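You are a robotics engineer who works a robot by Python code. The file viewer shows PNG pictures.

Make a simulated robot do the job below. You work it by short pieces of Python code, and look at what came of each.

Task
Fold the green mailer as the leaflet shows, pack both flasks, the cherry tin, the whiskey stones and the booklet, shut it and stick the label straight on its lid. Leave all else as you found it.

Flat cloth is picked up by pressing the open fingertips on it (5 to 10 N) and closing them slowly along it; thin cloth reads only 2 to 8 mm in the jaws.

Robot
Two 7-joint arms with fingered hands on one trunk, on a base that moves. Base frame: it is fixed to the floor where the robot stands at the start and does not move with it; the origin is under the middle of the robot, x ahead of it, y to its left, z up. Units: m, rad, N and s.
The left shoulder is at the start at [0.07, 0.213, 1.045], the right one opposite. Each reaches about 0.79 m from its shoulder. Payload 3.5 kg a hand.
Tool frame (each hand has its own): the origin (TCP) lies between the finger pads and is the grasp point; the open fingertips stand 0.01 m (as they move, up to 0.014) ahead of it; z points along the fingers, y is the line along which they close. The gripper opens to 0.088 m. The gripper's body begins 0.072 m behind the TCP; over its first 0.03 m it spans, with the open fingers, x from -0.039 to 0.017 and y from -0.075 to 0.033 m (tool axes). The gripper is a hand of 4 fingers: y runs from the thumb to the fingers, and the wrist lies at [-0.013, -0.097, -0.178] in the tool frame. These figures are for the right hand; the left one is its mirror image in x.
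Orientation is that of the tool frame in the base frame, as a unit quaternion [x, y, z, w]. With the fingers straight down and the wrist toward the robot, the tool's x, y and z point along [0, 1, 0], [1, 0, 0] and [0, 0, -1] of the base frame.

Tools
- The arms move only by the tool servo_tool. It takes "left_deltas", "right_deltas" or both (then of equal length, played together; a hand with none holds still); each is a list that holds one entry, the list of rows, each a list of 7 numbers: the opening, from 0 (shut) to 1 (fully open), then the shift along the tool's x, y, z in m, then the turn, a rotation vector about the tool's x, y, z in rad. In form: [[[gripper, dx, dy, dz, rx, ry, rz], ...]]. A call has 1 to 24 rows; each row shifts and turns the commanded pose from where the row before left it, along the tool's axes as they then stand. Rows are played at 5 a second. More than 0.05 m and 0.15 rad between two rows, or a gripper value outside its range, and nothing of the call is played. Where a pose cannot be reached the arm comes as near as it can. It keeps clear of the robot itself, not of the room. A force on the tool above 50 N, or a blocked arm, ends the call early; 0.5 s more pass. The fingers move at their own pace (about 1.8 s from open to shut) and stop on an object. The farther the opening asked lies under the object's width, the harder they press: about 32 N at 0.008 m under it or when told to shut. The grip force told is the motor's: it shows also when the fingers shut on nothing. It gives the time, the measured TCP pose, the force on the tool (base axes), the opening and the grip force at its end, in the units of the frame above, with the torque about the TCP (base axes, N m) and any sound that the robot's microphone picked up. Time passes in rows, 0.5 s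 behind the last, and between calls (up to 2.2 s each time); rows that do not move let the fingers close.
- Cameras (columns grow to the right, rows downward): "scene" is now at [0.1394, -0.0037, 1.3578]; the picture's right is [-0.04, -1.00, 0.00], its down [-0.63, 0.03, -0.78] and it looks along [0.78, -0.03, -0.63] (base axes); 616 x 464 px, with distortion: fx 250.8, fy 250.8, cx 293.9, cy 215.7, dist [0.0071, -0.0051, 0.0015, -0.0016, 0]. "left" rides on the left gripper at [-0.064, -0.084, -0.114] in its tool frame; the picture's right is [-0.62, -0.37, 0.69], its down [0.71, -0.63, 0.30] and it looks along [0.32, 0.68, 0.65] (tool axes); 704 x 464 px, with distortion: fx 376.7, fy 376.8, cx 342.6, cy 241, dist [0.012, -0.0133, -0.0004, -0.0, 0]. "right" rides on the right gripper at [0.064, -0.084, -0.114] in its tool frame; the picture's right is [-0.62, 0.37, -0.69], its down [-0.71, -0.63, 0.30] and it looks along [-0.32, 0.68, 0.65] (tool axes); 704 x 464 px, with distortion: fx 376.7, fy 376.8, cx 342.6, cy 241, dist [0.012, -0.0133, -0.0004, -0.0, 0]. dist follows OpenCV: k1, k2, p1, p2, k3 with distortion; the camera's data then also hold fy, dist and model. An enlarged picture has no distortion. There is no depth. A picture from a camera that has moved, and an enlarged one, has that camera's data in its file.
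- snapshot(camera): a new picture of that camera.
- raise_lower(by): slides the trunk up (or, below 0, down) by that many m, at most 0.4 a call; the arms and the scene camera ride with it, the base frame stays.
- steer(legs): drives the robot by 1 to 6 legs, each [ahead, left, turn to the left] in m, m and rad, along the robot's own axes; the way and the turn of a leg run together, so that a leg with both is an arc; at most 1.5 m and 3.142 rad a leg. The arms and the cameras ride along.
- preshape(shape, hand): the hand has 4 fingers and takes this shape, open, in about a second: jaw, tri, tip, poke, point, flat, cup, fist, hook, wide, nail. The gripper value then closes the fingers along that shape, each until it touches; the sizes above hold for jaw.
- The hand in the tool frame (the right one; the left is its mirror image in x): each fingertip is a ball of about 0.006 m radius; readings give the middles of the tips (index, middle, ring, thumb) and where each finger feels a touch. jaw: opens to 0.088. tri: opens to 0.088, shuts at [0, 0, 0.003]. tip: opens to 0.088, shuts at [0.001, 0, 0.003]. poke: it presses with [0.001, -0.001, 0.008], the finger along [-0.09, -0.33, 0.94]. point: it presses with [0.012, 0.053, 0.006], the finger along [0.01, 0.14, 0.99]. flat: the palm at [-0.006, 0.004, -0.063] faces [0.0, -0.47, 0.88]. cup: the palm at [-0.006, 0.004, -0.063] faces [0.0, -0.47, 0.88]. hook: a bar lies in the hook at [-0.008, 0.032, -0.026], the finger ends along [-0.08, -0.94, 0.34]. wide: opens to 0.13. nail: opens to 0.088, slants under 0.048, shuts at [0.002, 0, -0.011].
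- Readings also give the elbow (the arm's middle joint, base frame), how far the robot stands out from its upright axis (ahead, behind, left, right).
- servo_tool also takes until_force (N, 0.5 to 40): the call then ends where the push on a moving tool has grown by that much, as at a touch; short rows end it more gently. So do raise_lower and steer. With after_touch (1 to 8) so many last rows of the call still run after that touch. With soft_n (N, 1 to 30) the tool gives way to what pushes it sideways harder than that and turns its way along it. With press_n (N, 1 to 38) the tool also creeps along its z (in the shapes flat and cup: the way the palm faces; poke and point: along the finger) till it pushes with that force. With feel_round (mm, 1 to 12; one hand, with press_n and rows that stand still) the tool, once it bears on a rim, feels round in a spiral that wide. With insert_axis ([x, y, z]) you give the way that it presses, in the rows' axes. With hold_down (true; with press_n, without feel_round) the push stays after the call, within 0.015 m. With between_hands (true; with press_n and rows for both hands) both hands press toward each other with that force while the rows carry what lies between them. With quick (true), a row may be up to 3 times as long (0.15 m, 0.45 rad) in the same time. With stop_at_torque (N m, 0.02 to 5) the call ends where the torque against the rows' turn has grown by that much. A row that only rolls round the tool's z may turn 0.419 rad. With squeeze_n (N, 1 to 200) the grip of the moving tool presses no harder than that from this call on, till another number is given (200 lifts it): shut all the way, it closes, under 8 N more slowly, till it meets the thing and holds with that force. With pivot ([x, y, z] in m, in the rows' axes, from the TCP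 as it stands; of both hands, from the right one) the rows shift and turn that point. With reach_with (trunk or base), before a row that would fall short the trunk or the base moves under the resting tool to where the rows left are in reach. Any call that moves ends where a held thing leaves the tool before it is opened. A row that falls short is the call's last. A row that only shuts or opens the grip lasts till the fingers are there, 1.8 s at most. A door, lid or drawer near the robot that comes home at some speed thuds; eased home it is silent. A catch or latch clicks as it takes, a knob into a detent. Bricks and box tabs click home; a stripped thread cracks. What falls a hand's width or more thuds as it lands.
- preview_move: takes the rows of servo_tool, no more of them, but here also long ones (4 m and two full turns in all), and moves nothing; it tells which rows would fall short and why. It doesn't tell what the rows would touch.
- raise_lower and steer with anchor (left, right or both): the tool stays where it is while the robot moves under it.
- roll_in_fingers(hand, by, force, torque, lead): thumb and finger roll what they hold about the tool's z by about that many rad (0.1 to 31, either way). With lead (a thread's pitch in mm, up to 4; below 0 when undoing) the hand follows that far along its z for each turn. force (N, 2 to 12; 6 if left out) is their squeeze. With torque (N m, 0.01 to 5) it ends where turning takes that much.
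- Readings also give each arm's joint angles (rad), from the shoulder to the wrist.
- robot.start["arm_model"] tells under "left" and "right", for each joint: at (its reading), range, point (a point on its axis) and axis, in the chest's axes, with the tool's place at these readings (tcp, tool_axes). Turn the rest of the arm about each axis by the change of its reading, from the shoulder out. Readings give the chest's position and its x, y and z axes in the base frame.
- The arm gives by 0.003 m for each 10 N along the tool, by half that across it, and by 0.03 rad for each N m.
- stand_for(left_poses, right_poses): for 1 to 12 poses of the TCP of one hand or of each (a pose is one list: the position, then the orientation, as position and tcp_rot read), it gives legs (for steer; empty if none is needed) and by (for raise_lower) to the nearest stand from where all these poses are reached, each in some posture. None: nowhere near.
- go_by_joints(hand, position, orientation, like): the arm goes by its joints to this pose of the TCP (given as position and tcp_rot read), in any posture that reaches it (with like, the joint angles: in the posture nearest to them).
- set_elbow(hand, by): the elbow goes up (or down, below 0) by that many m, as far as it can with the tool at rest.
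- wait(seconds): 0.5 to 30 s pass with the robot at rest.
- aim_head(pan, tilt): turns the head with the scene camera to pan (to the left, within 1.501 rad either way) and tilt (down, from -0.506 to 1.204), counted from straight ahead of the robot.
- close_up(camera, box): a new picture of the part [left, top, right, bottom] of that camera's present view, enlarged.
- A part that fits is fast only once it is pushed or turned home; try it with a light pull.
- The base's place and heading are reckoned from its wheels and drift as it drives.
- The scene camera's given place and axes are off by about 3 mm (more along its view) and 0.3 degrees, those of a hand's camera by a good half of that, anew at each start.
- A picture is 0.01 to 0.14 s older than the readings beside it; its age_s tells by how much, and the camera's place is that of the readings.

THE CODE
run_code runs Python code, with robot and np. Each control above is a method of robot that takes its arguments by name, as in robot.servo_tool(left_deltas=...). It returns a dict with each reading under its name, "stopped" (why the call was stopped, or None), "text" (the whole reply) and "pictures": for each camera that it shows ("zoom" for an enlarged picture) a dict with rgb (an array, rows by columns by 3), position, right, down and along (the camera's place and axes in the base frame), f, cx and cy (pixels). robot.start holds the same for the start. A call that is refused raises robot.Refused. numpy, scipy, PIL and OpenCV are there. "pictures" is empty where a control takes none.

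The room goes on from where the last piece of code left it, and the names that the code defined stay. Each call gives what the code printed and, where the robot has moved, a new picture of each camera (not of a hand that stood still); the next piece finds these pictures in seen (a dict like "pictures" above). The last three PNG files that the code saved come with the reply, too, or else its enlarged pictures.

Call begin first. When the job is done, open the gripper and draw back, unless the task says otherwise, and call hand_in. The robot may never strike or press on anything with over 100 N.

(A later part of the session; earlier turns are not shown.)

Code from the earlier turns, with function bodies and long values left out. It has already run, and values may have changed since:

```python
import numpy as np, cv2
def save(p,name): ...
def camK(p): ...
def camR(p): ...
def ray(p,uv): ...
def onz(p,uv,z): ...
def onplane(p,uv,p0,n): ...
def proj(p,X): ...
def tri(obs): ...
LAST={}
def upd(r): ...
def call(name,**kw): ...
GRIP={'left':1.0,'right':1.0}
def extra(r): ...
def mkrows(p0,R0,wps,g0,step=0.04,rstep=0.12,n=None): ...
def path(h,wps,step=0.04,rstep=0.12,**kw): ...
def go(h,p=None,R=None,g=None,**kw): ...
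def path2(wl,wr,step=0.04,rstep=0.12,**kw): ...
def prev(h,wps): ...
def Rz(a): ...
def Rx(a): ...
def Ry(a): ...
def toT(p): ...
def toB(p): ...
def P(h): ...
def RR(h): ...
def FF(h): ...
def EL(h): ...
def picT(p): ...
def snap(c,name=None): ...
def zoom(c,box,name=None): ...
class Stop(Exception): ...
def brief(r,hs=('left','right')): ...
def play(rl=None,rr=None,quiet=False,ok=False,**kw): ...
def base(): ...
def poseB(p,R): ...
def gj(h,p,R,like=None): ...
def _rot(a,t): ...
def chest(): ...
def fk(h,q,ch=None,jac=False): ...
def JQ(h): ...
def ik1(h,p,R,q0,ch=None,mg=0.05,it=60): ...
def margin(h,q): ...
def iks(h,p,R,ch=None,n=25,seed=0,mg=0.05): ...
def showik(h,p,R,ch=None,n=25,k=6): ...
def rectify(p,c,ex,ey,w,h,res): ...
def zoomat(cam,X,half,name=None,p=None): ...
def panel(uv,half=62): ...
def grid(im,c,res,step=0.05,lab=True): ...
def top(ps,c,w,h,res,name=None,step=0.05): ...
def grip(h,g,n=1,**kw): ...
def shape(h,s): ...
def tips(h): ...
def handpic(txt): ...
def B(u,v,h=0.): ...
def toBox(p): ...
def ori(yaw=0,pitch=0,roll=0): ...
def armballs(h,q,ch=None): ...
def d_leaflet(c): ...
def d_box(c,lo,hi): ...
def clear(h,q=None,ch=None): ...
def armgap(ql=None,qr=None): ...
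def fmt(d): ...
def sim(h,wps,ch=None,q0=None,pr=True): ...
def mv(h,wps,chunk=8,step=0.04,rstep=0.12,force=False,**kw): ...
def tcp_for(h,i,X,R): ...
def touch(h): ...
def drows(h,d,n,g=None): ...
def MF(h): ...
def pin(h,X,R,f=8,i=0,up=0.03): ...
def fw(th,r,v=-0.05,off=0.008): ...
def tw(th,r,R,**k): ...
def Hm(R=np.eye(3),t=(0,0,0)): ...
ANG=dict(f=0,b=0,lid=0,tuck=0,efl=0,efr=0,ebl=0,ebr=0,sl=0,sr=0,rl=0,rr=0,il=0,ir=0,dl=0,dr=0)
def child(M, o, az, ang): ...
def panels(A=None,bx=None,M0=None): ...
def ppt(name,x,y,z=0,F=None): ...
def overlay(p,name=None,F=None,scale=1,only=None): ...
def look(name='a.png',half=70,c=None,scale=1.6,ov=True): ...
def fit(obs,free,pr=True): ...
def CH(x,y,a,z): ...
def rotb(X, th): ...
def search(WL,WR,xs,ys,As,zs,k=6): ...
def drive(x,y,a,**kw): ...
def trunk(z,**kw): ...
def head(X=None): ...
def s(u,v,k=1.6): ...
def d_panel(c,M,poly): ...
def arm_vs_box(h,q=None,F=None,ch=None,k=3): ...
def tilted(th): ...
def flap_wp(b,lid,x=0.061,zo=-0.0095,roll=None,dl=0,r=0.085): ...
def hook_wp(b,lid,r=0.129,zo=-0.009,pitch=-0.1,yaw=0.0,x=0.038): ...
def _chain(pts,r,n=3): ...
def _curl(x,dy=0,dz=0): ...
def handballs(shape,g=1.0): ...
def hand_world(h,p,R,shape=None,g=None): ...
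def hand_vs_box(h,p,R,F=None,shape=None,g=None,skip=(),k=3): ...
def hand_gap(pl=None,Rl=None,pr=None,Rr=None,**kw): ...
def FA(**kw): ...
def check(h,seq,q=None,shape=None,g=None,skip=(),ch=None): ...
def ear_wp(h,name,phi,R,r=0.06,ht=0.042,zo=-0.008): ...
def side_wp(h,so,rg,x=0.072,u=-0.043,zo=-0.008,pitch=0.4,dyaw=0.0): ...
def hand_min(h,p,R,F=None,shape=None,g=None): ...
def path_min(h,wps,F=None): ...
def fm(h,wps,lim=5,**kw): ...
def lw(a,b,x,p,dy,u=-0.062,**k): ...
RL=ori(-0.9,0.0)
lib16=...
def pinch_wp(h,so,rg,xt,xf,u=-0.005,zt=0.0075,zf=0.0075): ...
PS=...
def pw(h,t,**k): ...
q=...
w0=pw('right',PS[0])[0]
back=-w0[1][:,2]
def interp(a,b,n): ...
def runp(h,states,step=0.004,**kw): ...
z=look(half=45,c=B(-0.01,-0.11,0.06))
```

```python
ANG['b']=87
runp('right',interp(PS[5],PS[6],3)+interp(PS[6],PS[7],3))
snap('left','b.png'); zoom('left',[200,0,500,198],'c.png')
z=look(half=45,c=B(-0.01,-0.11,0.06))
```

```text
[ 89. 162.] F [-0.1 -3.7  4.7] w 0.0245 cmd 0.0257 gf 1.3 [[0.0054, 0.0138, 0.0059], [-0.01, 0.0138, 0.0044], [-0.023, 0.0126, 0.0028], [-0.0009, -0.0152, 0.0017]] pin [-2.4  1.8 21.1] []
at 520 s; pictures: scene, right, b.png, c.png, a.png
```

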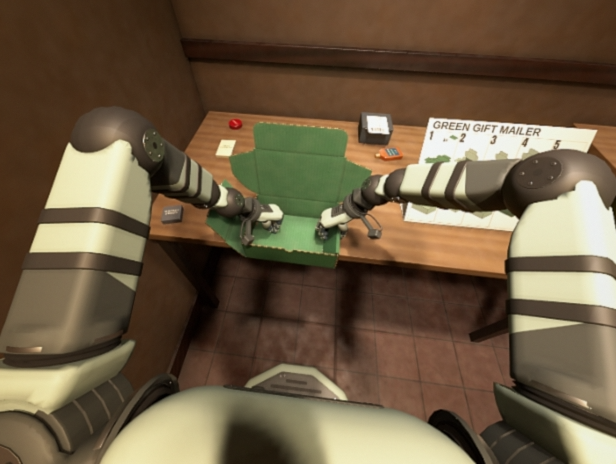

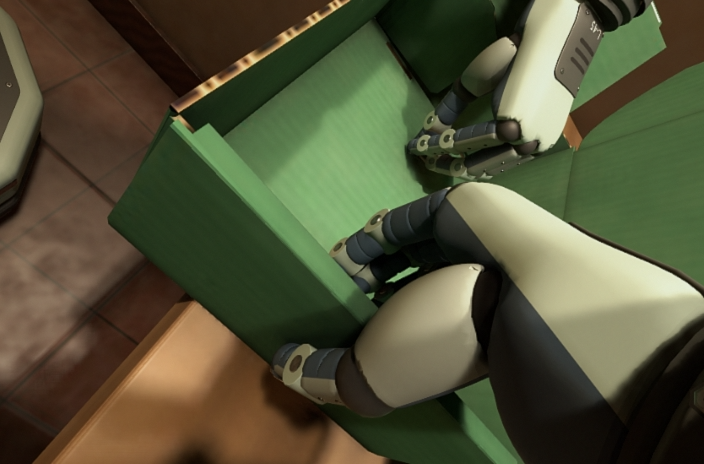

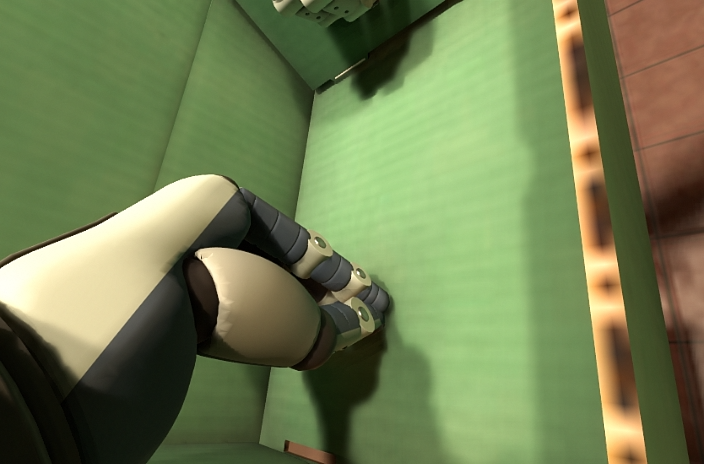

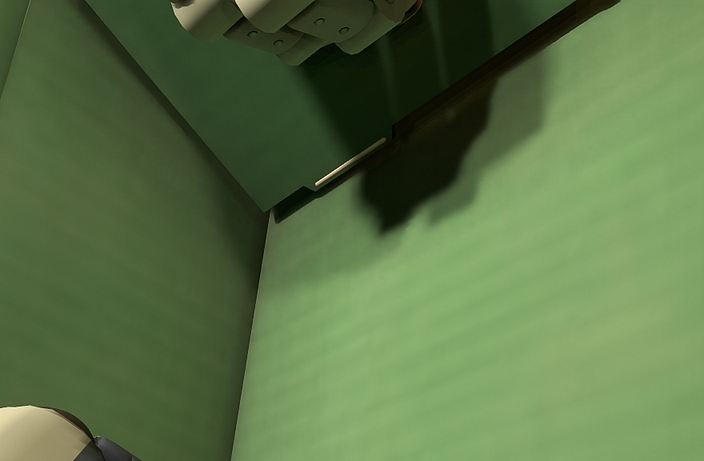

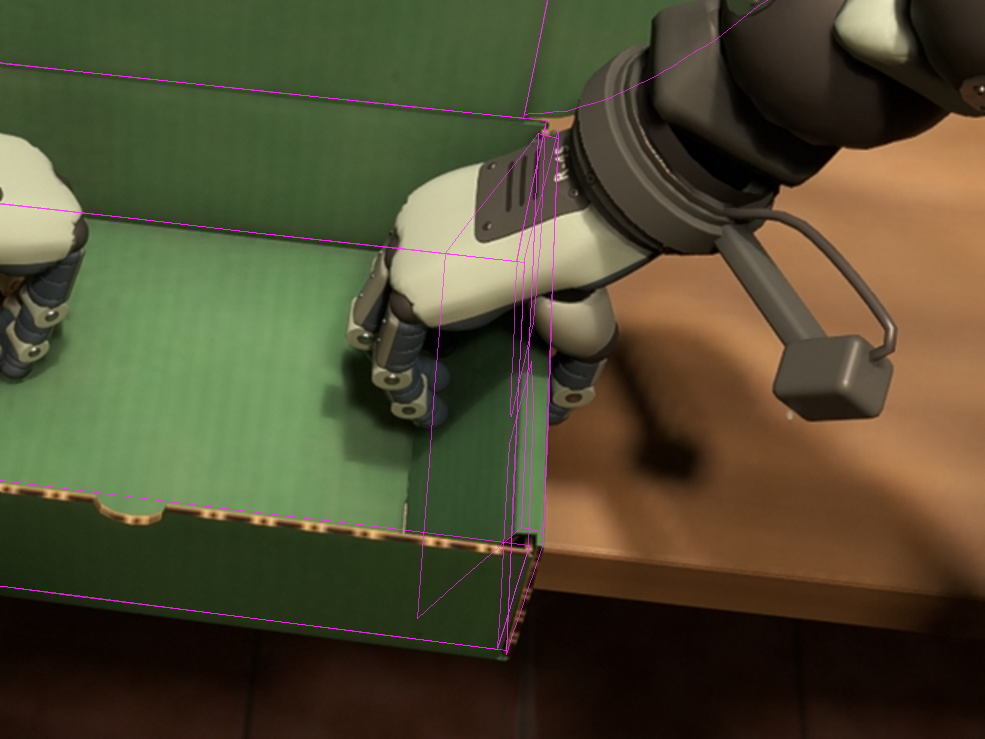

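```python
def pr_(r): print([e for e in extra(r) if not e.startswith('stops so')],{k:v for k,v in r.items() if 'sound' in k or 'hear' in k})
for t in [(90,168,.037,.051,.0075,.0075),(90,174,.036,.050,.0075,.0075),(90,180,.035,.049,.0075,.0075)]:
    w=pw('right',t)[0]; r=path('right',[w,(None,None,w[2]),(None,None,w[2])],step=0.003,rstep=0.05,quiet=True); pr_(r)
    print(t[:2],'F',MF('right').round(1),'w',LAST['right_grip_width'],'cmd',round(w[2]*0.088,4),'gf',LAST['right_grip_force'])
r=grip('right',0.0,n=3,squeeze_n=20); pr_(r)
ANG.update(sr=90,rr=90,ir=90)
zoom('left',[200,0,500,198],'c.png'); z=look(half=45,c=B(-0.01,-0.11,0.06))
```

```text
[] {}
(90, 168) F [ 0.9 -1.5  2.2] w 0.0219 cmd 0.0213 gf 3.6
[] {}
(90, 174) F [-3.   1.9  5.5] w 0.0212 cmd 0.0162 gf 19.7
[] {}
(90, 180) F [-3.7  5.3  8.6] w 0.0212 cmd 0.0111 gf 19.5
R p [ 0.4309 -0.1199  0.8168] z [-0.01 -0.29 -0.96] y [ 0.03  0.96 -0.29] F [-3.2  4.1  6.7] w 0.021 gf 20.0 el [ 0.27 -0.29  1.22]
[] {}
at 525 s; pictures: scene, right, c.png, a.png
```

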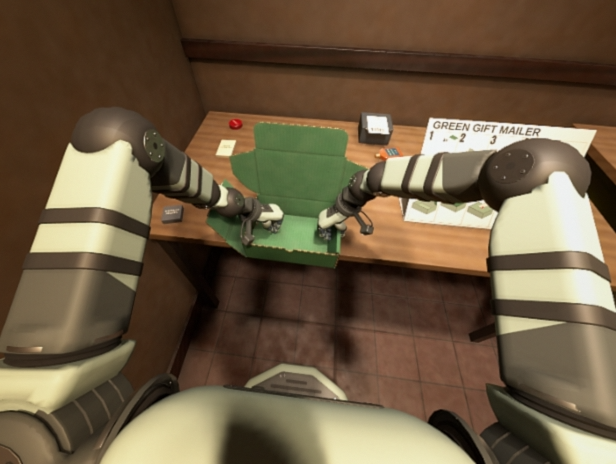

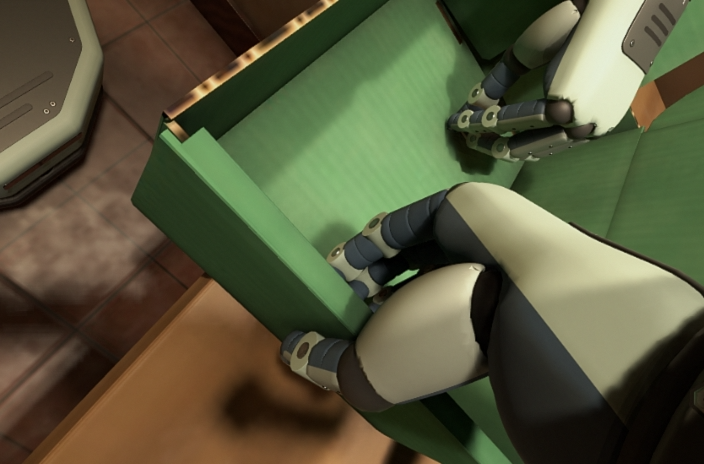

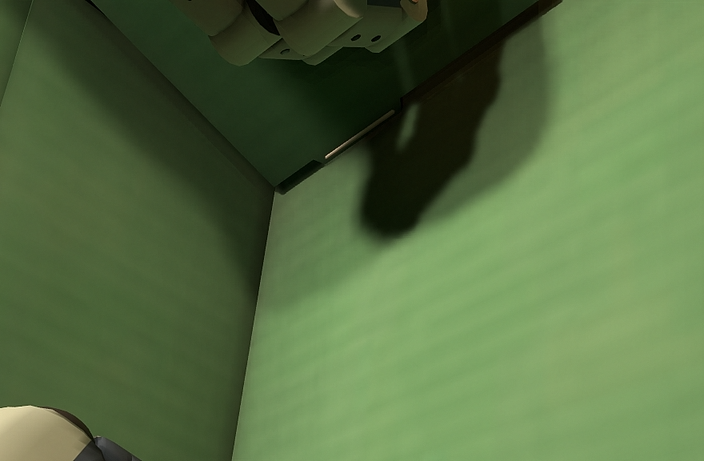

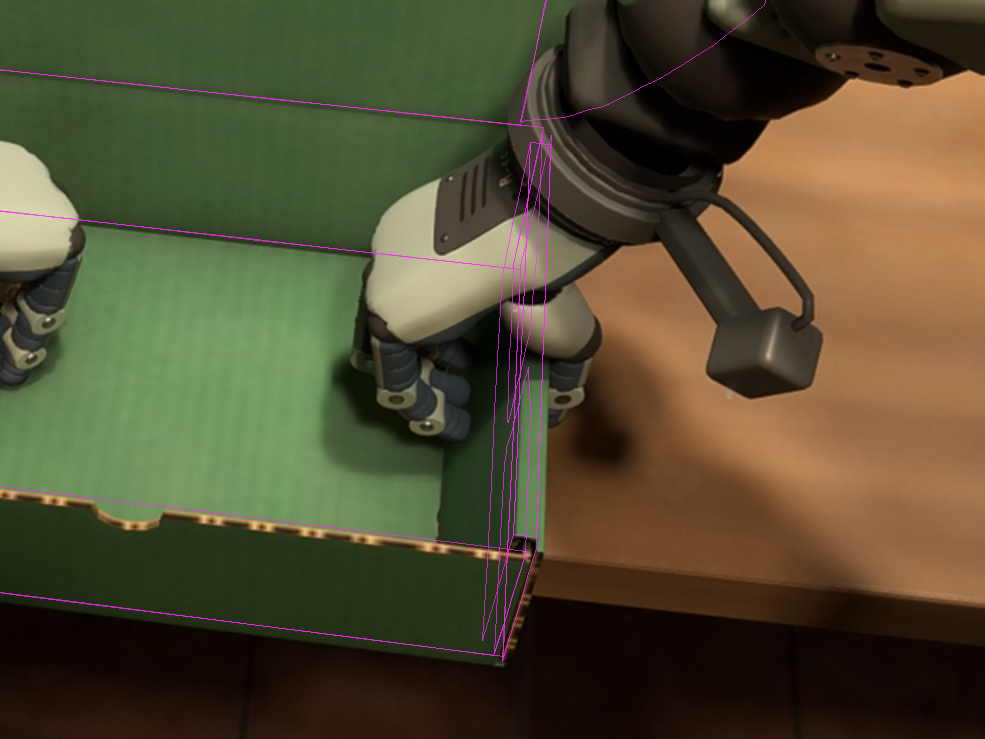

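```python
def st(h): 
    r=call('wait',seconds=0.6); print('F',MF(h).round(1),'w',LAST[h+'_grip_width'],'gf',LAST[h+'_grip_force'],toBox(tips(h))[[0,3]].round(4).tolist(),touch(h)); pr_(r)
st('right')
r=play(rr=drows('right',[0,0.001,0.003],3),quiet=True); pr_(r); st('right')
r=grip('right',0.0,n=3,squeeze_n=32,quiet=True); pr_(r); st('right')
zoom('left',[200,0,500,198],'c.png');
```

```text
F [-2.9  2.5  6.7] w 0.0186 gf 19.8 [[-0.0119, -0.109, 0.0276], [-0.0055, -0.1324, 0.0368]] [[0.0045, 0.0102, 0.0044], [-0.0121, 0.0137, 0.008], [-0.0227, 0.01, 0.002], [0.0005, -0.0089, 0.0004]]
[] {}
[] {}
F [-3.1 -0.3  3.3] w 0.0178 gf 20.3 [[-0.0108, -0.1096, 0.0282], [-0.006, -0.1319, 0.0361]] [[0.0049, 0.0096, 0.0039], [-0.0122, 0.0111, 0.0077], [-0.0215, 0.0081, 0.0012], [-0.0003, -0.007, 0.0006]]
[] {}
[] {}
F [-1.1 -5.3  2.4] w 0.0118 gf 32.2 [[-0.0093, -0.1148, 0.0292], [-0.004, -0.1308, 0.0368]] [[0.005, 0.0059, 0.0027], [-0.0114, 0.0066, 0.0068], [-0.0224, 0.006, 0.0003], [-0.0007, -0.0049, -0.0015]]
[] {}
at 530 s; pictures: scene, right, c.png
```

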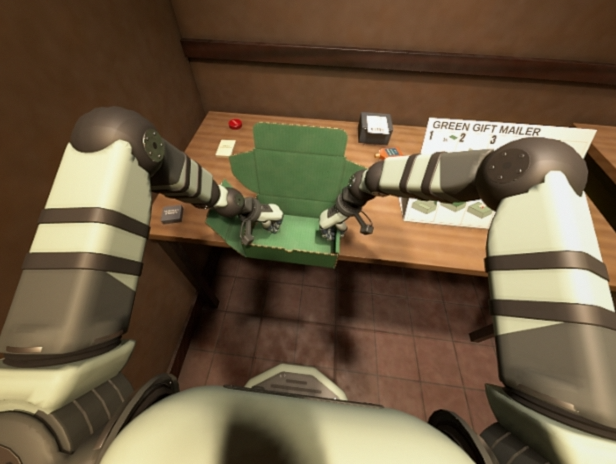

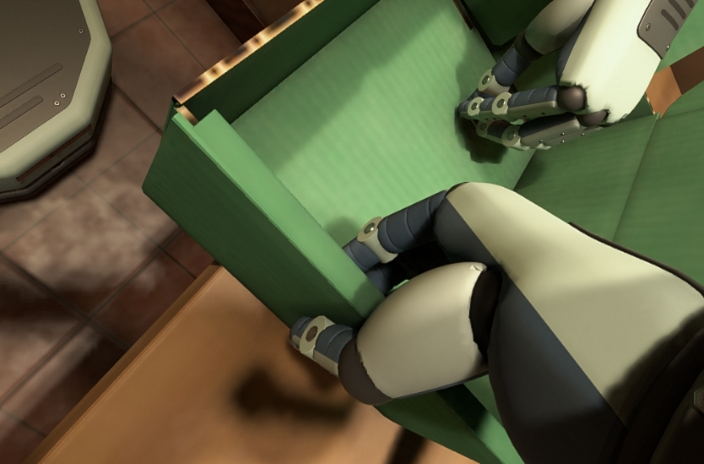

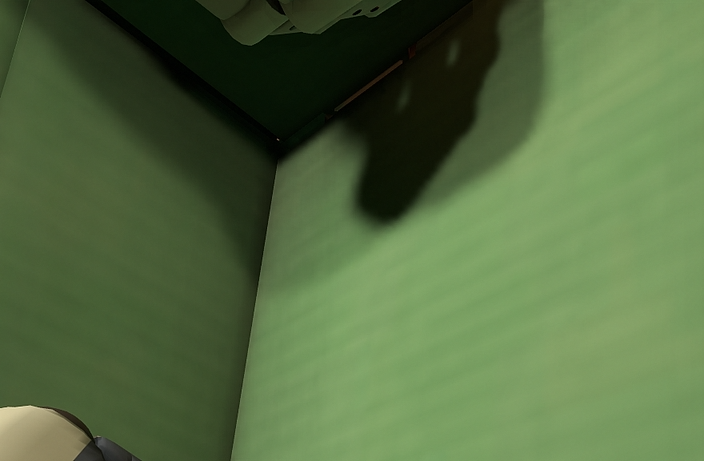

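```python
def bright(p,g=0.55,name=None):
    a=(255*(p['rgb']/255.)**g).astype(np.uint8); q=dict(p); q['rgb']=a
    if name: save(a,name)
    return q
p=bright(zoom('left',[300,0,430,86]),0.45,'a.png'); overlay(p,'a.png',scale=1.3)
p=bright(zoom('right',[130,80,270,172]),0.7,'b.png')
print(LAST['text'][-900:])
```

```text
8167]
right_tcp_rot: [0.099, 0.982, -0.162, -0.016]
right_contact_force: [-1.2, -4.6, 2.0]
right_mean force: [-1.88, -5.06, 2.42]
right_moment: [0.18, -0.02, 0.09]
right_grip_width: 0.0118
right_grip_force: 32.2
right_shape: jaw
right_fingertips: [[0.0052, 0.0094, 0.0016], [-0.0096, 0.0099, 0.0028], [-0.0221, 0.0108, -0.0011], [-0.0002, -0.0082, -0.0005]]
right_touch: [[0.005, 0.0059, 0.0027], [-0.0114, 0.0066, 0.0068], [-0.0224, 0.006, 0.0003], [-0.0007, -0.0049, -0.0015]]
right_joint angles: [2.002, 0.112, 0.534, 1.468, 0.248, -0.532, -1.531]
right_elbow: [0.5665, -0.5045, 1.2181]
trunk travel left (down, up): [-0.682, 0.158]
robot x, y, heading: [0.2599, -0.2173, -0.157]
stands out: [0.574, 0.265, 0.292, 0.299]
chest position: [0.2598, -0.2195, 1.1172]
chest axes: [[0.9872, -0.1592, -0.0002], [0.1592, 0.9872, 0.0007], [0.0, -0.0008, 1.0]]
head pan, tilt: [0.105, 0.923]
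stops so far: 1
at 530 s; pictures: a.png, b.png
```

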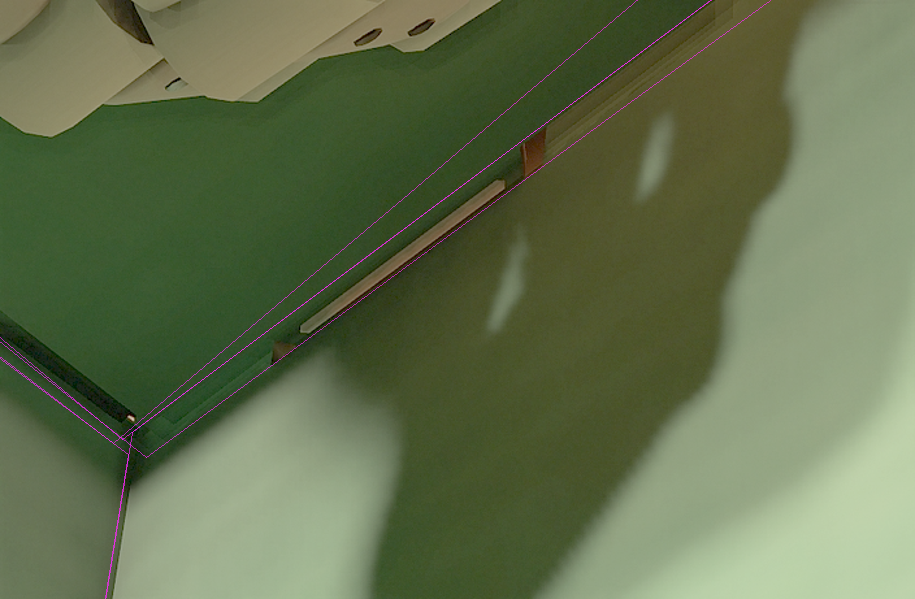

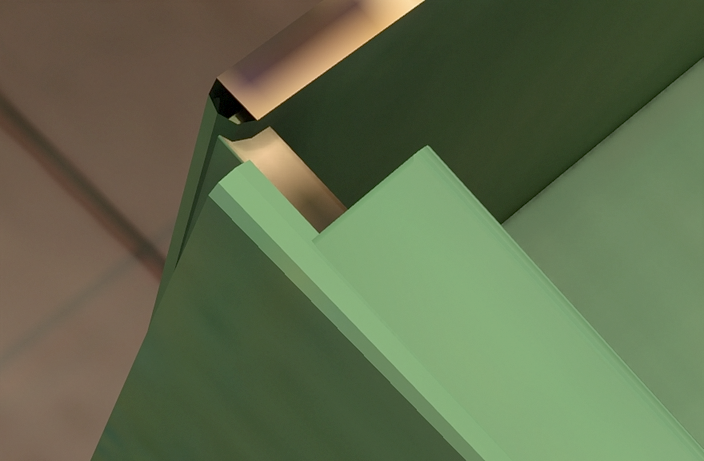

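```python
for i in range(3):
    r=play(rr=drows('right',[0.0003,-0.0003,-0.002],2),quiet=True); pr_(r); st('right')
    if MF('right')[2]>16: break
p=bright(zoom('left',[300,0,430,86]),0.45,'a.png')
p=bright(zoom('right',[130,80,270,172]),0.7,'b.png')
```

```text
[] {}
F [-1.1 -5.1  5.5] w 0.0126 gf 32.1 [[-0.0092, -0.1146, 0.0288], [-0.004, -0.13, 0.0365]] [[0.0047, 0.0063, 0.0031], [-0.0114, 0.007, 0.0064], [-0.0217, 0.006, 0.0005], [0.0002, -0.0049, -0.0009]]
[] {}
[] {}
F [-2.9 -4.6 10.1] w 0.0113 gf 32.0 [[-0.0106, -0.116, 0.0272], [-0.0049, -0.1328, 0.0348]] [[0.0062, 0.0065, 0.0026], [-0.0126, 0.0075, 0.0065], [-0.0218, 0.0052, 0.0003], [-0.0007, -0.0047, -0.0001]]
[] {}
[] {}
F [-2.9 -5.5 12.4] w 0.0114 gf 31.9 [[-0.0106, -0.1159, 0.027], [-0.0049, -0.1327, 0.0346]] [[0.0063, 0.0047, 0.0026], [-0.0125, 0.0069, 0.0063], [-0.0225, 0.005, -0.0004], [0.0004, -0.0061, 0.0006]]
[] {}
at 533 s; pictures: scene, a.png, b.png
```

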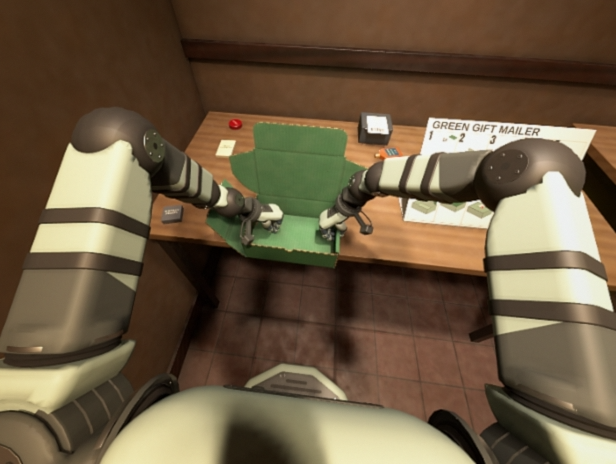

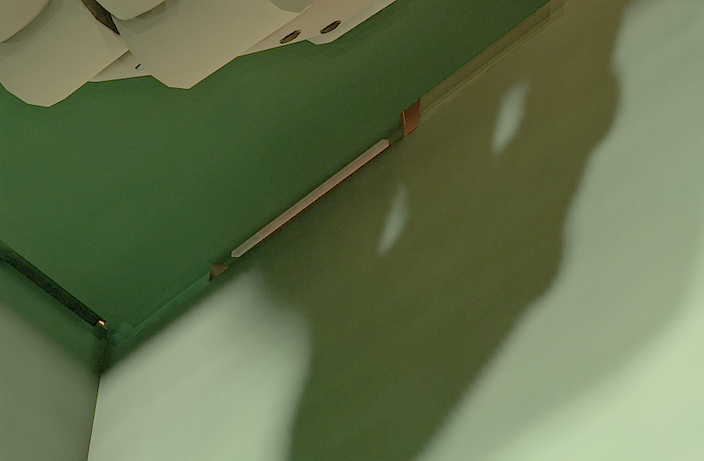

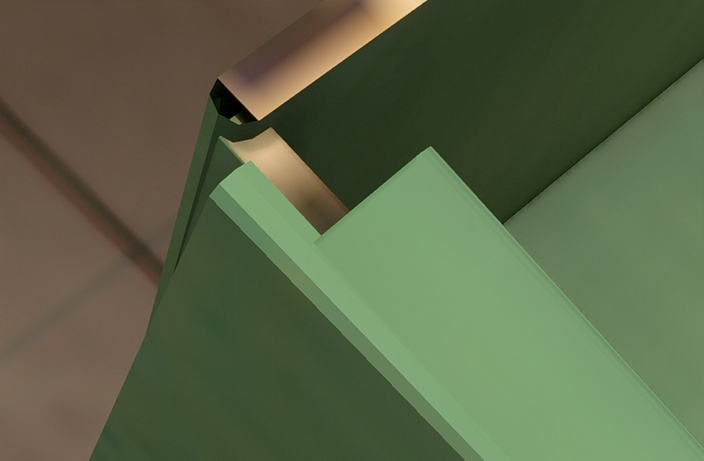

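```python
r=play(rr=drows('right',[-0.0005,-0.001,0.003],2),quiet=True)
r=grip('right',0.2,n=2,quiet=True); pr_(r); st('right')
p=bright(zoom('left',[300,0,430,86]),0.45,'a.png')
r=grip('right',0.42,n=2,quiet=True); pr_(r); st('right')
p=bright(zoom('left',[300,0,430,86]),0.45,'b.png')
```

```text
[] {'heard': 'click, click'}
F [-0.3  0.4  0.1] w 0.0179 gf 0.1 [[-0.0116, -0.1107, 0.0265], [-0.0069, -0.1385, 0.0366]] None
[] {}
[] {}
F [-0.  -0.3  0. ] w 0.0344 gf 0.1 [[-0.0121, -0.1025, 0.023], [-0.0051, -0.1485, 0.0377]] None
[] {}
at 539 s; pictures: scene, right, a.png, b.png
```

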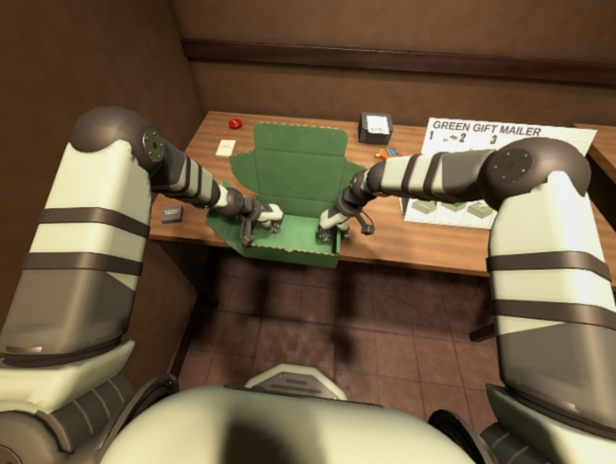

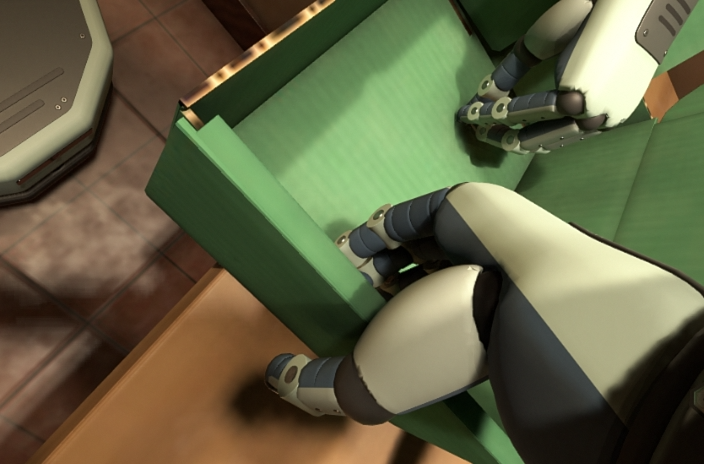

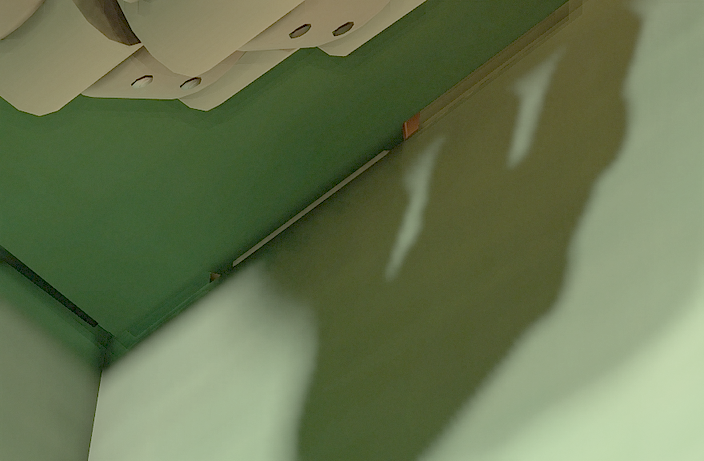

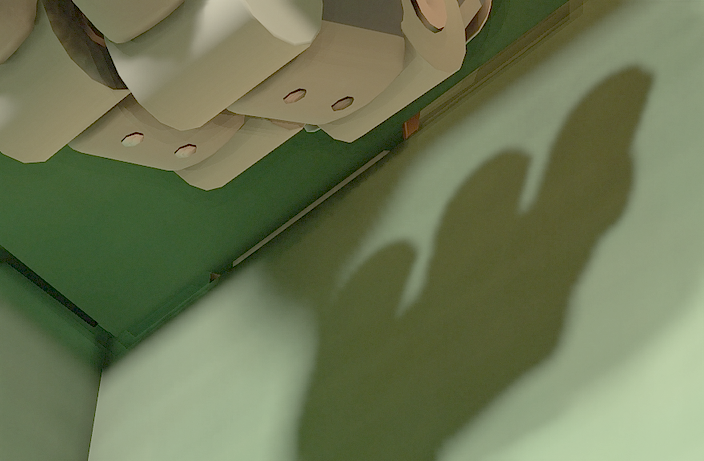

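```python
_call0=call
def call(name,**kw):
    r=upd(getattr(robot,name)(**kw))
    if r.get('heard'): print('  HEARD',r['heard'])
    return r
go('right',P('right')+[0,0.003,0.02],ori(np.pi/2,-0.15),quiet=True,step=0.008)
go('right',P('right')+[0,0,0.07],quiet=True,step=0.02)
grip('right',0.0,quiet=True,squeeze_n=12)
go('left',P('left')+[0,0,0.02],quiet=True,step=0.01)
fm('left',[(B(0.0,0.06,0.17),None,None),(B(-0.02,0.19,0.2),ori(-1.3,0.1),None)])
Rp=ori(0.9,0.0)
fm('right',[(B(0.005,-0.07,0.12),Rp,None),(B(0.005,-0.07,0.04),Rp,None)])
go('right',B(0.005,-0.07,0.013),step=0.01,quiet=True); grip('right',0.0,n=6,press_n=22,hold_down=True)
shape('left','nail'); grip('left',0.5,quiet=True)
z=look(half=85,c=B(0.0,0.03,0.06))
SEQ=[(54,0,.066,.2,.25,-0.02),(70,14,.066,.2,.25,-0.02),(90,16,.066,.1,.2,-0.02),(90,40,.066,.1,.1,-0.02),(90,65,.066,.05,.1,-0.02),(90,90,.066,0,.1,-0.02),(88,114,.066,-0.15,.1,-0.02),(87,124,.066,-0.25,.1,-0.02)]
q=check('left',[((t[0],t[1]),)+lw(*t) for t in SEQ],skip=('Ttip',))
```

```text
L p [0.4289 0.1882 0.9833] z [ 0.03 -0.1  -0.99] y [ 0.23 -0.97  0.1 ] F [-0.1  0.2  0.4] w 0.0 gf 11.6 el [0.18 0.29 1.31]
   q [ 2.48  0.45 -0.18  1.59 -0.75 -0.78 -1.2 ] 
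   min base-Itip:20 I0/M0:105
R p [ 0.4409 -0.0728  0.8262] z [-0.  0. -1.] y [ 0.65  0.76 -0.  ] F [-0.6  0.7  0. ] w 0.0 gf 12.0 el [ 0.26 -0.33  1.21]
   q [ 1.98  0.27  0.68  1.74  0.2   0.08 -0.98] table 0.077
   min rr-T2:26 M3/I0:202
R p [ 0.4455 -0.0693  0.7914] z [ 0.    0.01 -1.  ] y [0.65 0.76 0.01] F [-2.8 -2.9 23.4] w 0.0 gf 12.2 el [ 0.28 -0.32  1.19]
(54, 0) e0 mg0.65 el [0.22 0.32 1.23]  | il-T8:5 rl-Itip:52 sl-Itip:57 | I6/I0:194
(70, 14) e0 mg0.69 el [0.22 0.29 1.26]  | il-T8:6 rl-T8:61 dl-P10:65 | I6/P00:157
(90, 16) e0 mg0.67 el [0.22 0.24 1.28]  | il-T8:6 rl-T8:59 lid-P10:65 | I6/P00:109
(90, 40) e0 mg0.62 el [0.24 0.22 1.27]  | il-T8:6 rl-T6:55 sl-T6:62 | I6/P00:84
(90, 65) e0 mg0.54 el [0.24 0.2  1.27]  | il-T8:4 rl-T6:48 sl-T6:55 | I6/P00:52
(90, 90) e0 mg0.48 el [0.25 0.18 1.25]  | il-T8:2 rl-T6:42 efl-T6:48 | I6/P00:29
(88, 114) e0 mg0.37 el [0.26 0.15 1.24]  | il-T6:2 efl-T6:40 rl-T6:41 | I3/P00:22
(87, 124) e0 mg0.31 el [0.26 0.13 1.24]  | il-T6:1 base-I8:31 efl-T6:36 | I3/I1:27
at 556 s; pictures: scene, right, left, a.png
```

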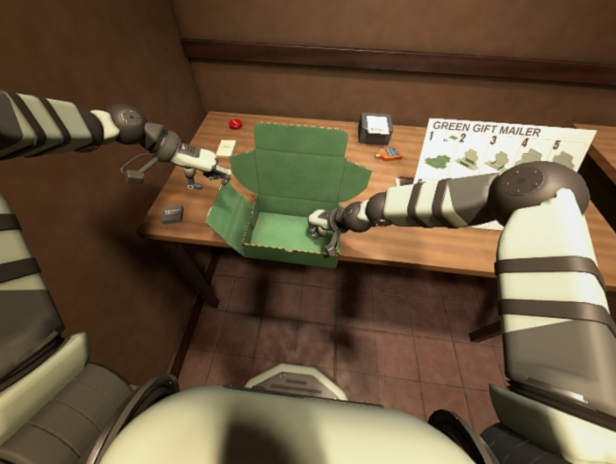

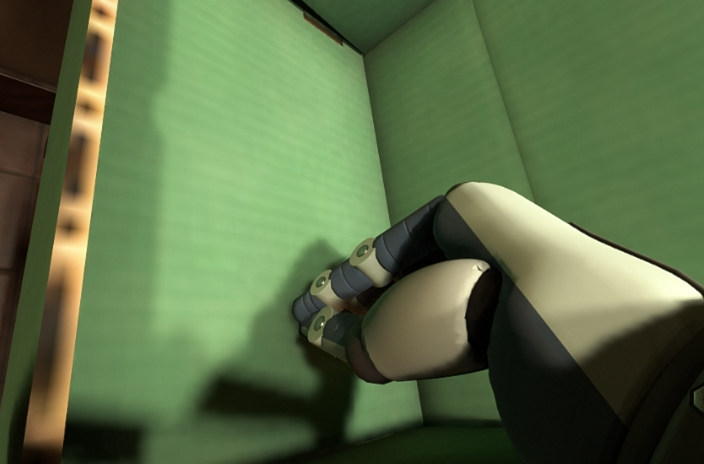

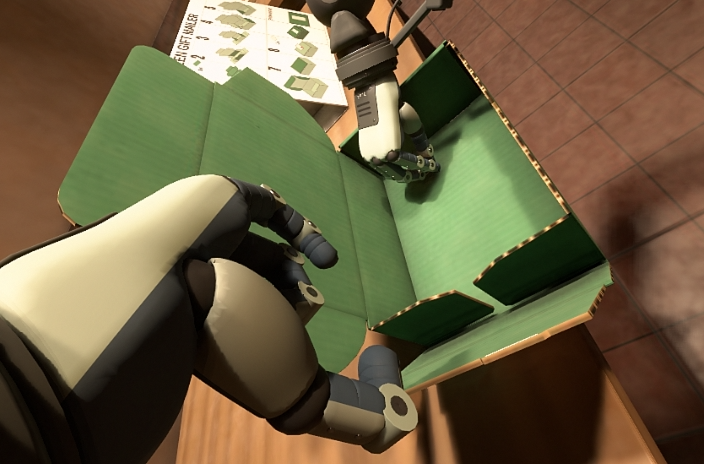

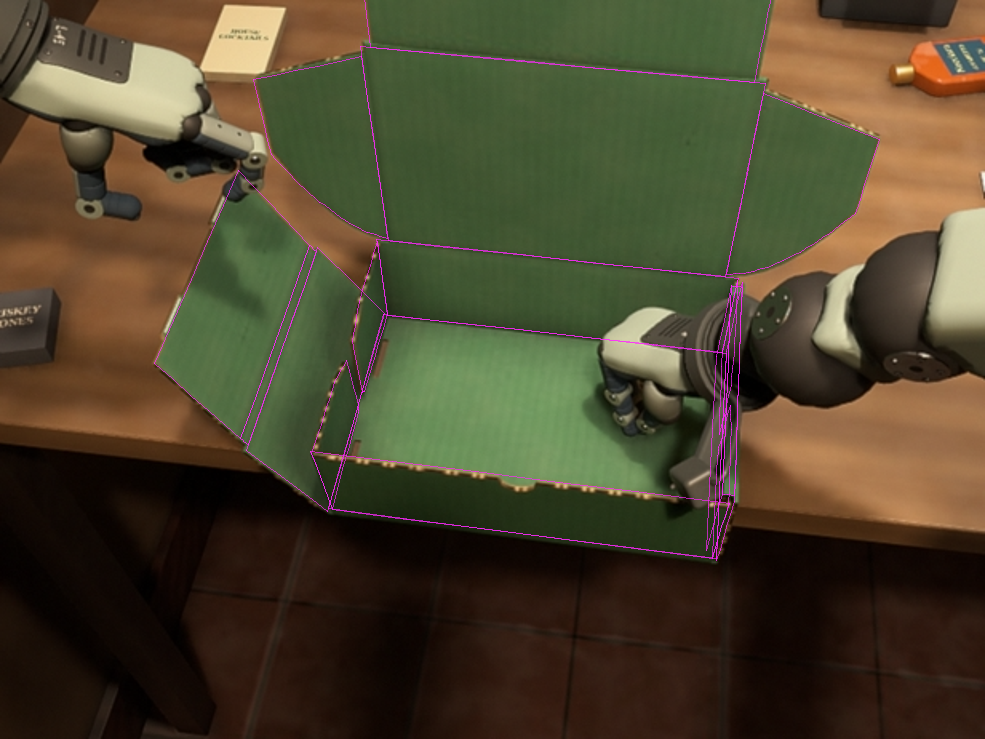

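```python
w0=lw(52,0,.066,.2,.25,-0.02)[0]
fm('left',[(w0[0]+[0,0.005,0.04],w0[1],None),w0],chunk=2)
SEQ=[(62,6,.066,.2,.25,-0.02),(70,14,.066,.2,.25,-0.02),(80,14,.066,.15,.2,-0.02),(90,16,.066,.1,.2,-0.02),(90,28,.066,.1,.15,-0.02),(90,40,.066,.1,.1,-0.02),(90,52,.066,.08,.1,-0.02),(90,65,.066,.05,.1,-0.02),(90,78,.066,.02,.1,-0.02),(90,90,.066,0,.1,-0.02),(89,102,.066,-0.05,.1,-0.02),(88,114,.066,-0.15,.1,-0.02),(87,124,.066,-0.25,.1,-0.02)]
for grp in [SEQ[:4],SEQ[4:10],SEQ[10:]]:
    path('left',[lw(*t)[0] for t in grp],step=0.007,quiet=True); r=call('wait',seconds=0.5); print(grp[-1],MF('left').round(1),touch('left'),MF('right').round(1),fmt(clear('left')))
    if touch('left') is None: raise Stop('lost')
ANG.update(sl=87,rl=62,il=62); z1=look('b.png',half=50,c=B(-0.01,0.10,0.06))
path('left',[lw(*t)[0] for t in [(88,105,.066,-0.1,.1,-0.02),(85,90,.066,0,.1,-0.02),(78,78,.066,0.05,.1,-0.02),(68,68,.068,0.1,.1,-0.02),(58,55,.068,0.1,.1,-0.02)]],step=0.008,quiet=True); print(touch('left'))
go('left',P('left')+[0,0.01,0.04],quiet=True)
ANG.update(sl=66,rl=33,il=45); z=look(half=50,c=B(-0.01,0.12,0.06))
```

```text
would touch (-7.0, 'il-M6:-7') (197.0, 'I6/I0:197')
Traceback (most recent call last):
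  File "code95", line 3, in <module>
    fm('left',[(w0[0]+[0,0.005,0.04],w0[1],None),w0],chunk=2)
    ~~^^^^^^^^^^^^^^^^^^^^^^^^^^^^^^^^^^^^^^^^^^^^^^^^^^^^^^^
Stop: box
at 556 s; pictures: none, as the robot has not moved
```

```python
w0=lw(57,0,.068,.3,.25,-0.02)[0]
fm('left',[(w0[0]+[0,0.003,0.04],w0[1],None),w0],chunk=2,lim=1)
SEQ=[(62,6,.067,.25,.25,-0.02),(70,14,.066,.2,.25,-0.02),(80,14,.066,.15,.2,-0.02),(90,16,.066,.1,.2,-0.02),(90,28,.066,.1,.15,-0.02),(90,40,.066,.1,.1,-0.02),(90,52,.066,.08,.1,-0.02),(90,65,.066,.05,.1,-0.02),(90,78,.066,.02,.1,-0.02),(90,90,.066,0,.1,-0.02),(89,102,.066,-0.05,.1,-0.02),(88,114,.066,-0.15,.1,-0.02),(87,124,.066,-0.25,.1,-0.02)]
for grp in [SEQ[:4],SEQ[4:10],SEQ[10:]]:
    path('left',[lw(*t)[0] for t in grp],step=0.007,quiet=True); r=call('wait',seconds=0.5); print(grp[-1],MF('left').round(1),touch('left'),MF('right').round(1),fmt(clear('left')))
    if touch('left') is None: raise Stop('lost')
ANG.update(sl=87,rl=62,il=62); z1=look('b.png',half=50,c=B(-0.01,0.10,0.06))
path('left',[lw(*t)[0] for t in [(88,105,.066,-0.1,.1,-0.02),(85,90,.066,0,.1,-0.02),(78,78,.066,0.05,.1,-0.02),(68,68,.068,0.1,.1,-0.02),(58,55,.068,0.1,.1,-0.02)]],step=0.008,quiet=True); print(touch('left'))
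go('left',P('left')+[0,0.01,0.04],quiet=True)
ANG.update(sl=66,rl=33,il=45); z=look(half=50,c=B(-0.01,0.12,0.06))
```

```text
L p [0.4376 0.1833 0.9004] z [ 0.07 -0.29 -0.96] y [ 0.2  -0.93  0.3 ] F [-0.1 -0.4 -0.1] w 0.0434 gf 0.2 el [0.21 0.33 1.23]
   q [ 2.15  0.61 -0.05  1.46 -0.87 -0.71 -1.31] 
   min il-R6:3 I6/I0:196
(90, 16, 0.066, 0.1, 0.2, -0.02) [-0.2  0.2 -0.4] [None, None, None, [-0.0017, -0.0224, -0.0102]] [-2.4 -2.7 22.1] 
(90, 90, 0.066, 0, 0.1, -0.02) [0.4 0.5 1.2] [None, None, None, [0.0025, -0.0245, -0.0044]] [-2.1 -2.1 22. ] 
(87, 124, 0.066, -0.25, 0.1, -0.02) [ 0.8 -0.5  2.3] [None, None, None, [0.0028, -0.0319, -0.0043]] [-2.2 -1.  21.4] table 0.062
None
at 575 s; pictures: scene, left, b.png, a.png
```

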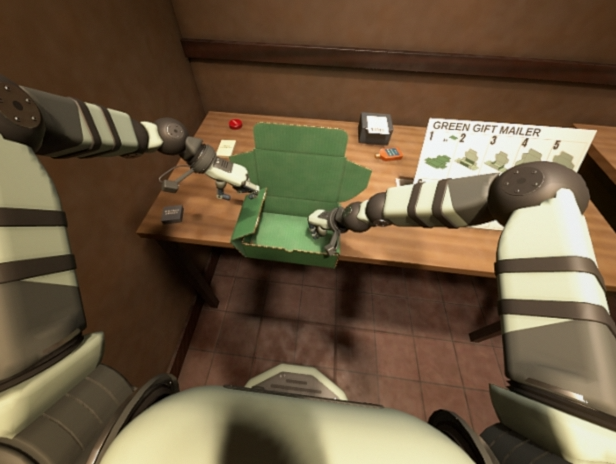

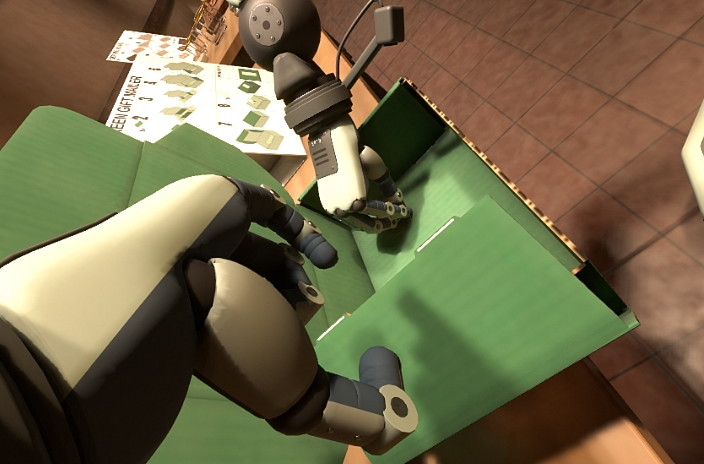

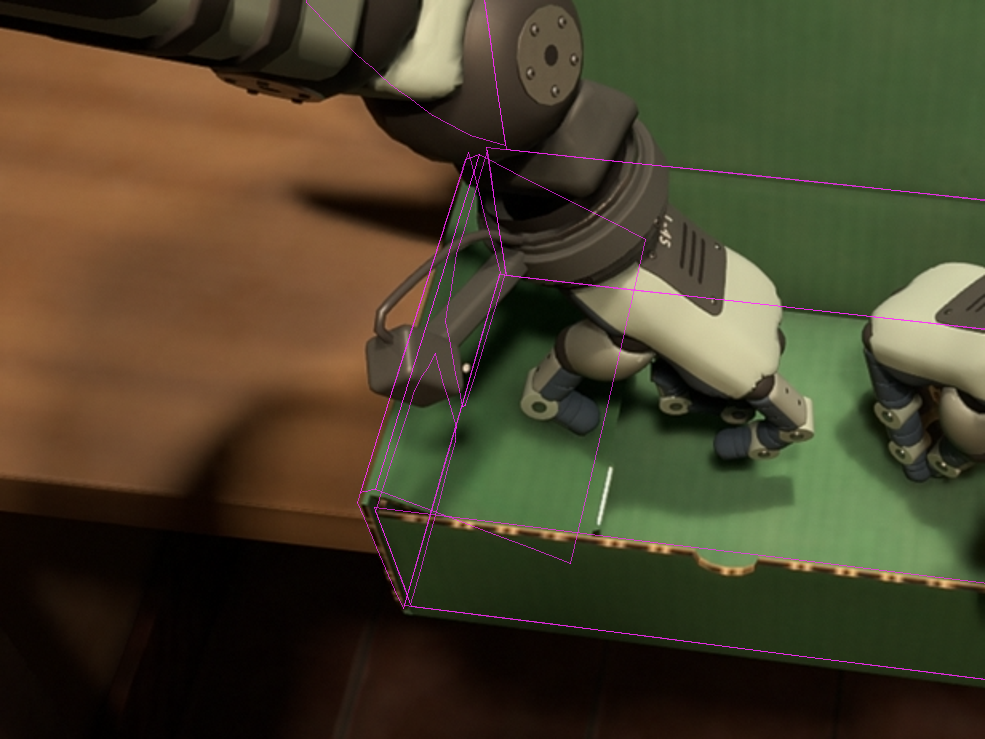

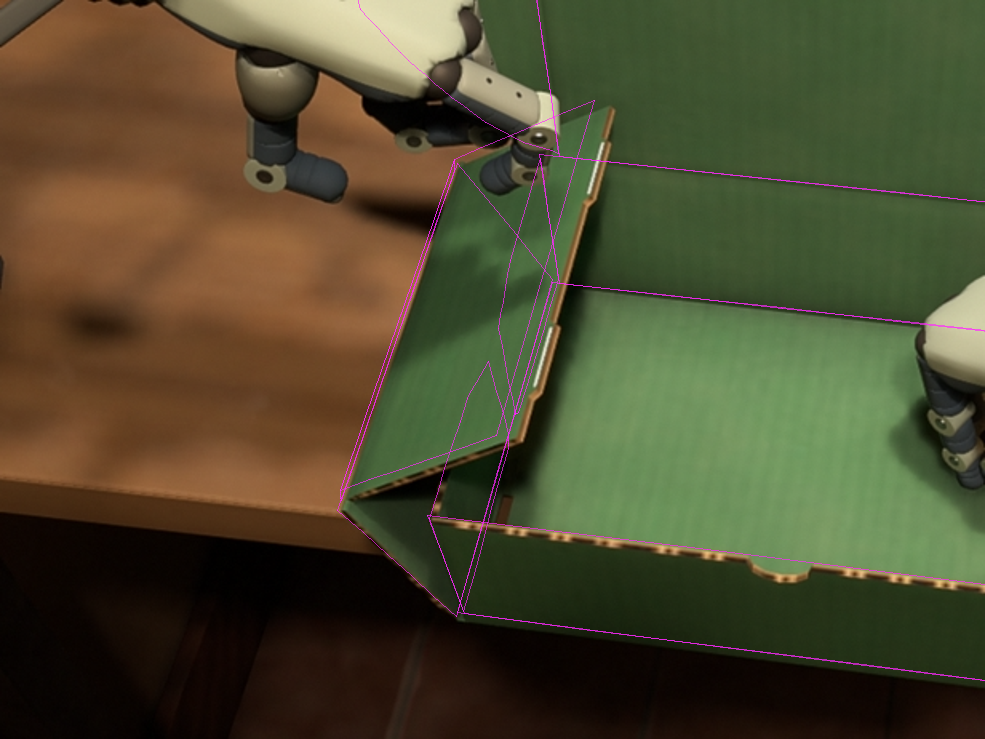

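```python
ANG.update(sl=66,rl=38,il=47)
shape('left','jaw'); grip('left',0.88,quiet=True,squeeze_n=20)
def fing_wp(h,so,rg,xf,zf,pitch,g,u=-0.005):
    n=h[0]; sg=1 if n=='r' else -1; F=FA(**{'s'+n:so,'r'+n:rg/2,'i'+n:rg/2}); R=ori(sg*np.pi/2,pitch)
    return (ppt('i'+n,xf,sg*u,-zf,F=F)-R@np.array([0,0.006+0.044*g,0.0025]),R,g),F
S=[fing_wp('left',66,85,.062,.018,0.62,.88),fing_wp('left',66,85,.062,.0075,0.62,.88),fing_wp('left',78,87,.061,.0075,0.55,.83)]
PS=[(89,90,.058,.060,.0075,.0075),(89,105,.056,.058,.0075,.0075),(89,125,.052,.056,.0075,.0075),(89,145,.044,.053,.0075,.0075),(89,162,.037,.051,.0075,.0075)]
S+=[pw('left',t)[:2] for t in PS]
q=JQ('left')
for w,F in S:
    q=check('left',[('%.2f'%w[2],w,F)],q=q,shape='jaw',g=w[2],skip=('Ttip','Itip','Mtip','Rtip'))
    print('    stones %.3f'%min(d_box(c,[0.44,0.35,0.78],[0.52,0.43,0.82])-r for c,r in armballs('left',q)))
```

```text
0.88 e0 mg0.36 el [0.22 0.34 1.08]  | il-I8:14 sl-T8:21 rl-T8:21 | Mtip/I0:146
    stones 0.090
0.88 e0 mg0.36 el [0.23 0.34 1.08]  | il-I8:3 sl-T8:15 rl-T8:15 | Mtip/I0:138
    stones 0.082
0.83 e0 mg0.33 el [0.24 0.32 1.11]  | il-I8:3 sl-T8:8 rl-T8:9 | Mtip/I0:114
    stones 0.099
0.76 e0 mg0.39 el [0.25 0.29 1.15]  | sl-T8:1 il-I8:2 efl-T8:5 | M8/I0:92
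    stones 0.129
0.69 e0 mg0.48 el [0.26 0.26 1.18]  | sl-T8:-0 il-I8:2 efl-T8:4 | R6/I0:88
    stones 0.165
0.59 e0 mg0.60 el [0.27 0.22 1.21]  | sl-T8:-1 il-I8:1 rl-T5:2 | R3/I0:87
    stones 0.192
0.44 e0 mg0.52 el [0.27 0.2  1.21]  | sl-T8:-2 il-I8:1 efl-T8:2 | R3/I0:91
    stones 0.196
0.29 e0 mg0.49 el [0.27 0.19 1.21]  | sl-T8:-1 il-I8:0 efl-T8:2 | R3/I0:101
    stones 0.195
at 577 s; pictures: scene, left
```

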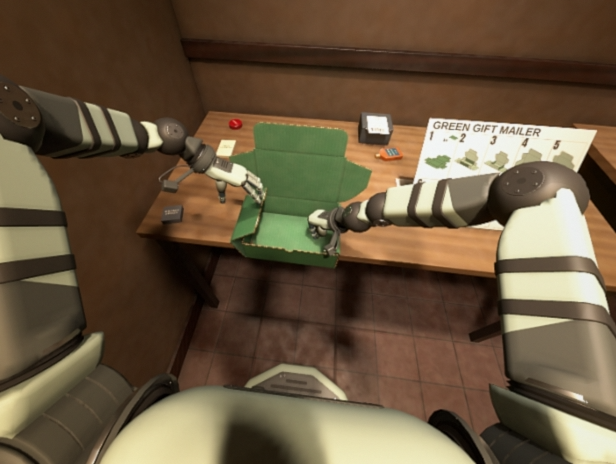

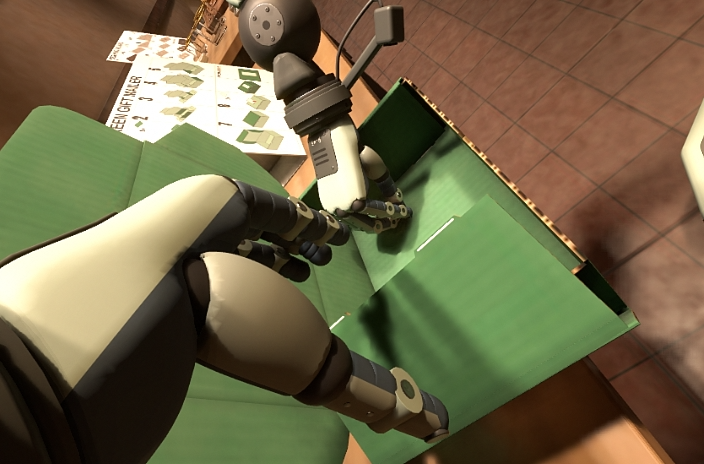

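```python
w0=S[0][0]
fm('left',[(w0[0]-w0[1][:,2]*0.03+[0,0,0.02],w0[1],.88),w0],chunk=3)
path('left',[S[1][0],S[2][0]],step=0.004,rstep=0.05,quiet=True)
runp('left',[PS[0]]); runp('left',interp(PS[0],PS[1],2)+interp(PS[1],PS[2],2))
runp('left',interp(PS[2],PS[3],3)+interp(PS[3],PS[4],3))
zoom('right',[200,0,500,198],'c.png'); z=look(half=45,c=B(-0.01,0.11,0.06))
```

```text
L p [0.4435 0.144  0.8789] z [-0.02 -0.58 -0.81] y [-0.03 -0.81  0.58] F [-0.6 -0.6 -0.6] w 0.0787 gf 0.1 el [0.23 0.34 1.09]
   q [ 1.53  0.72  0.7   0.96 -1.07 -1.17 -1.17] 
   min il-Itip:10 Mtip/I0:146
[89 90] F [-0.1  0.2  0.4] w 0.0682 cmd 0.067 gf 0.1 [None, [0.0062, 0.0407, 0.0101], None, None] pin [-2.1 -1.9 21.8] []
[ 89. 125.] F [-0.2 -0.4  1.8] w 0.0532 cmd 0.0519 gf 0.1 [[-0.0045, 0.0292, 0.0085], [0.0102, 0.0313, 0.0107], None, None] pin [-1.5 -1.6 21.4] []
[ 89. 162.] F [-0.2 -0.6  3.4] w 0.0237 cmd 0.0257 gf 2.7 [[-0.0051, 0.0146, 0.0048], [0.0098, 0.0144, 0.0052], [0.0228, 0.013, 0.0011], [-0.0001, -0.0122, 0.0019]] pin [-1.3 -1.1 20.9] []
at 591 s; pictures: scene, left, c.png, a.png
```

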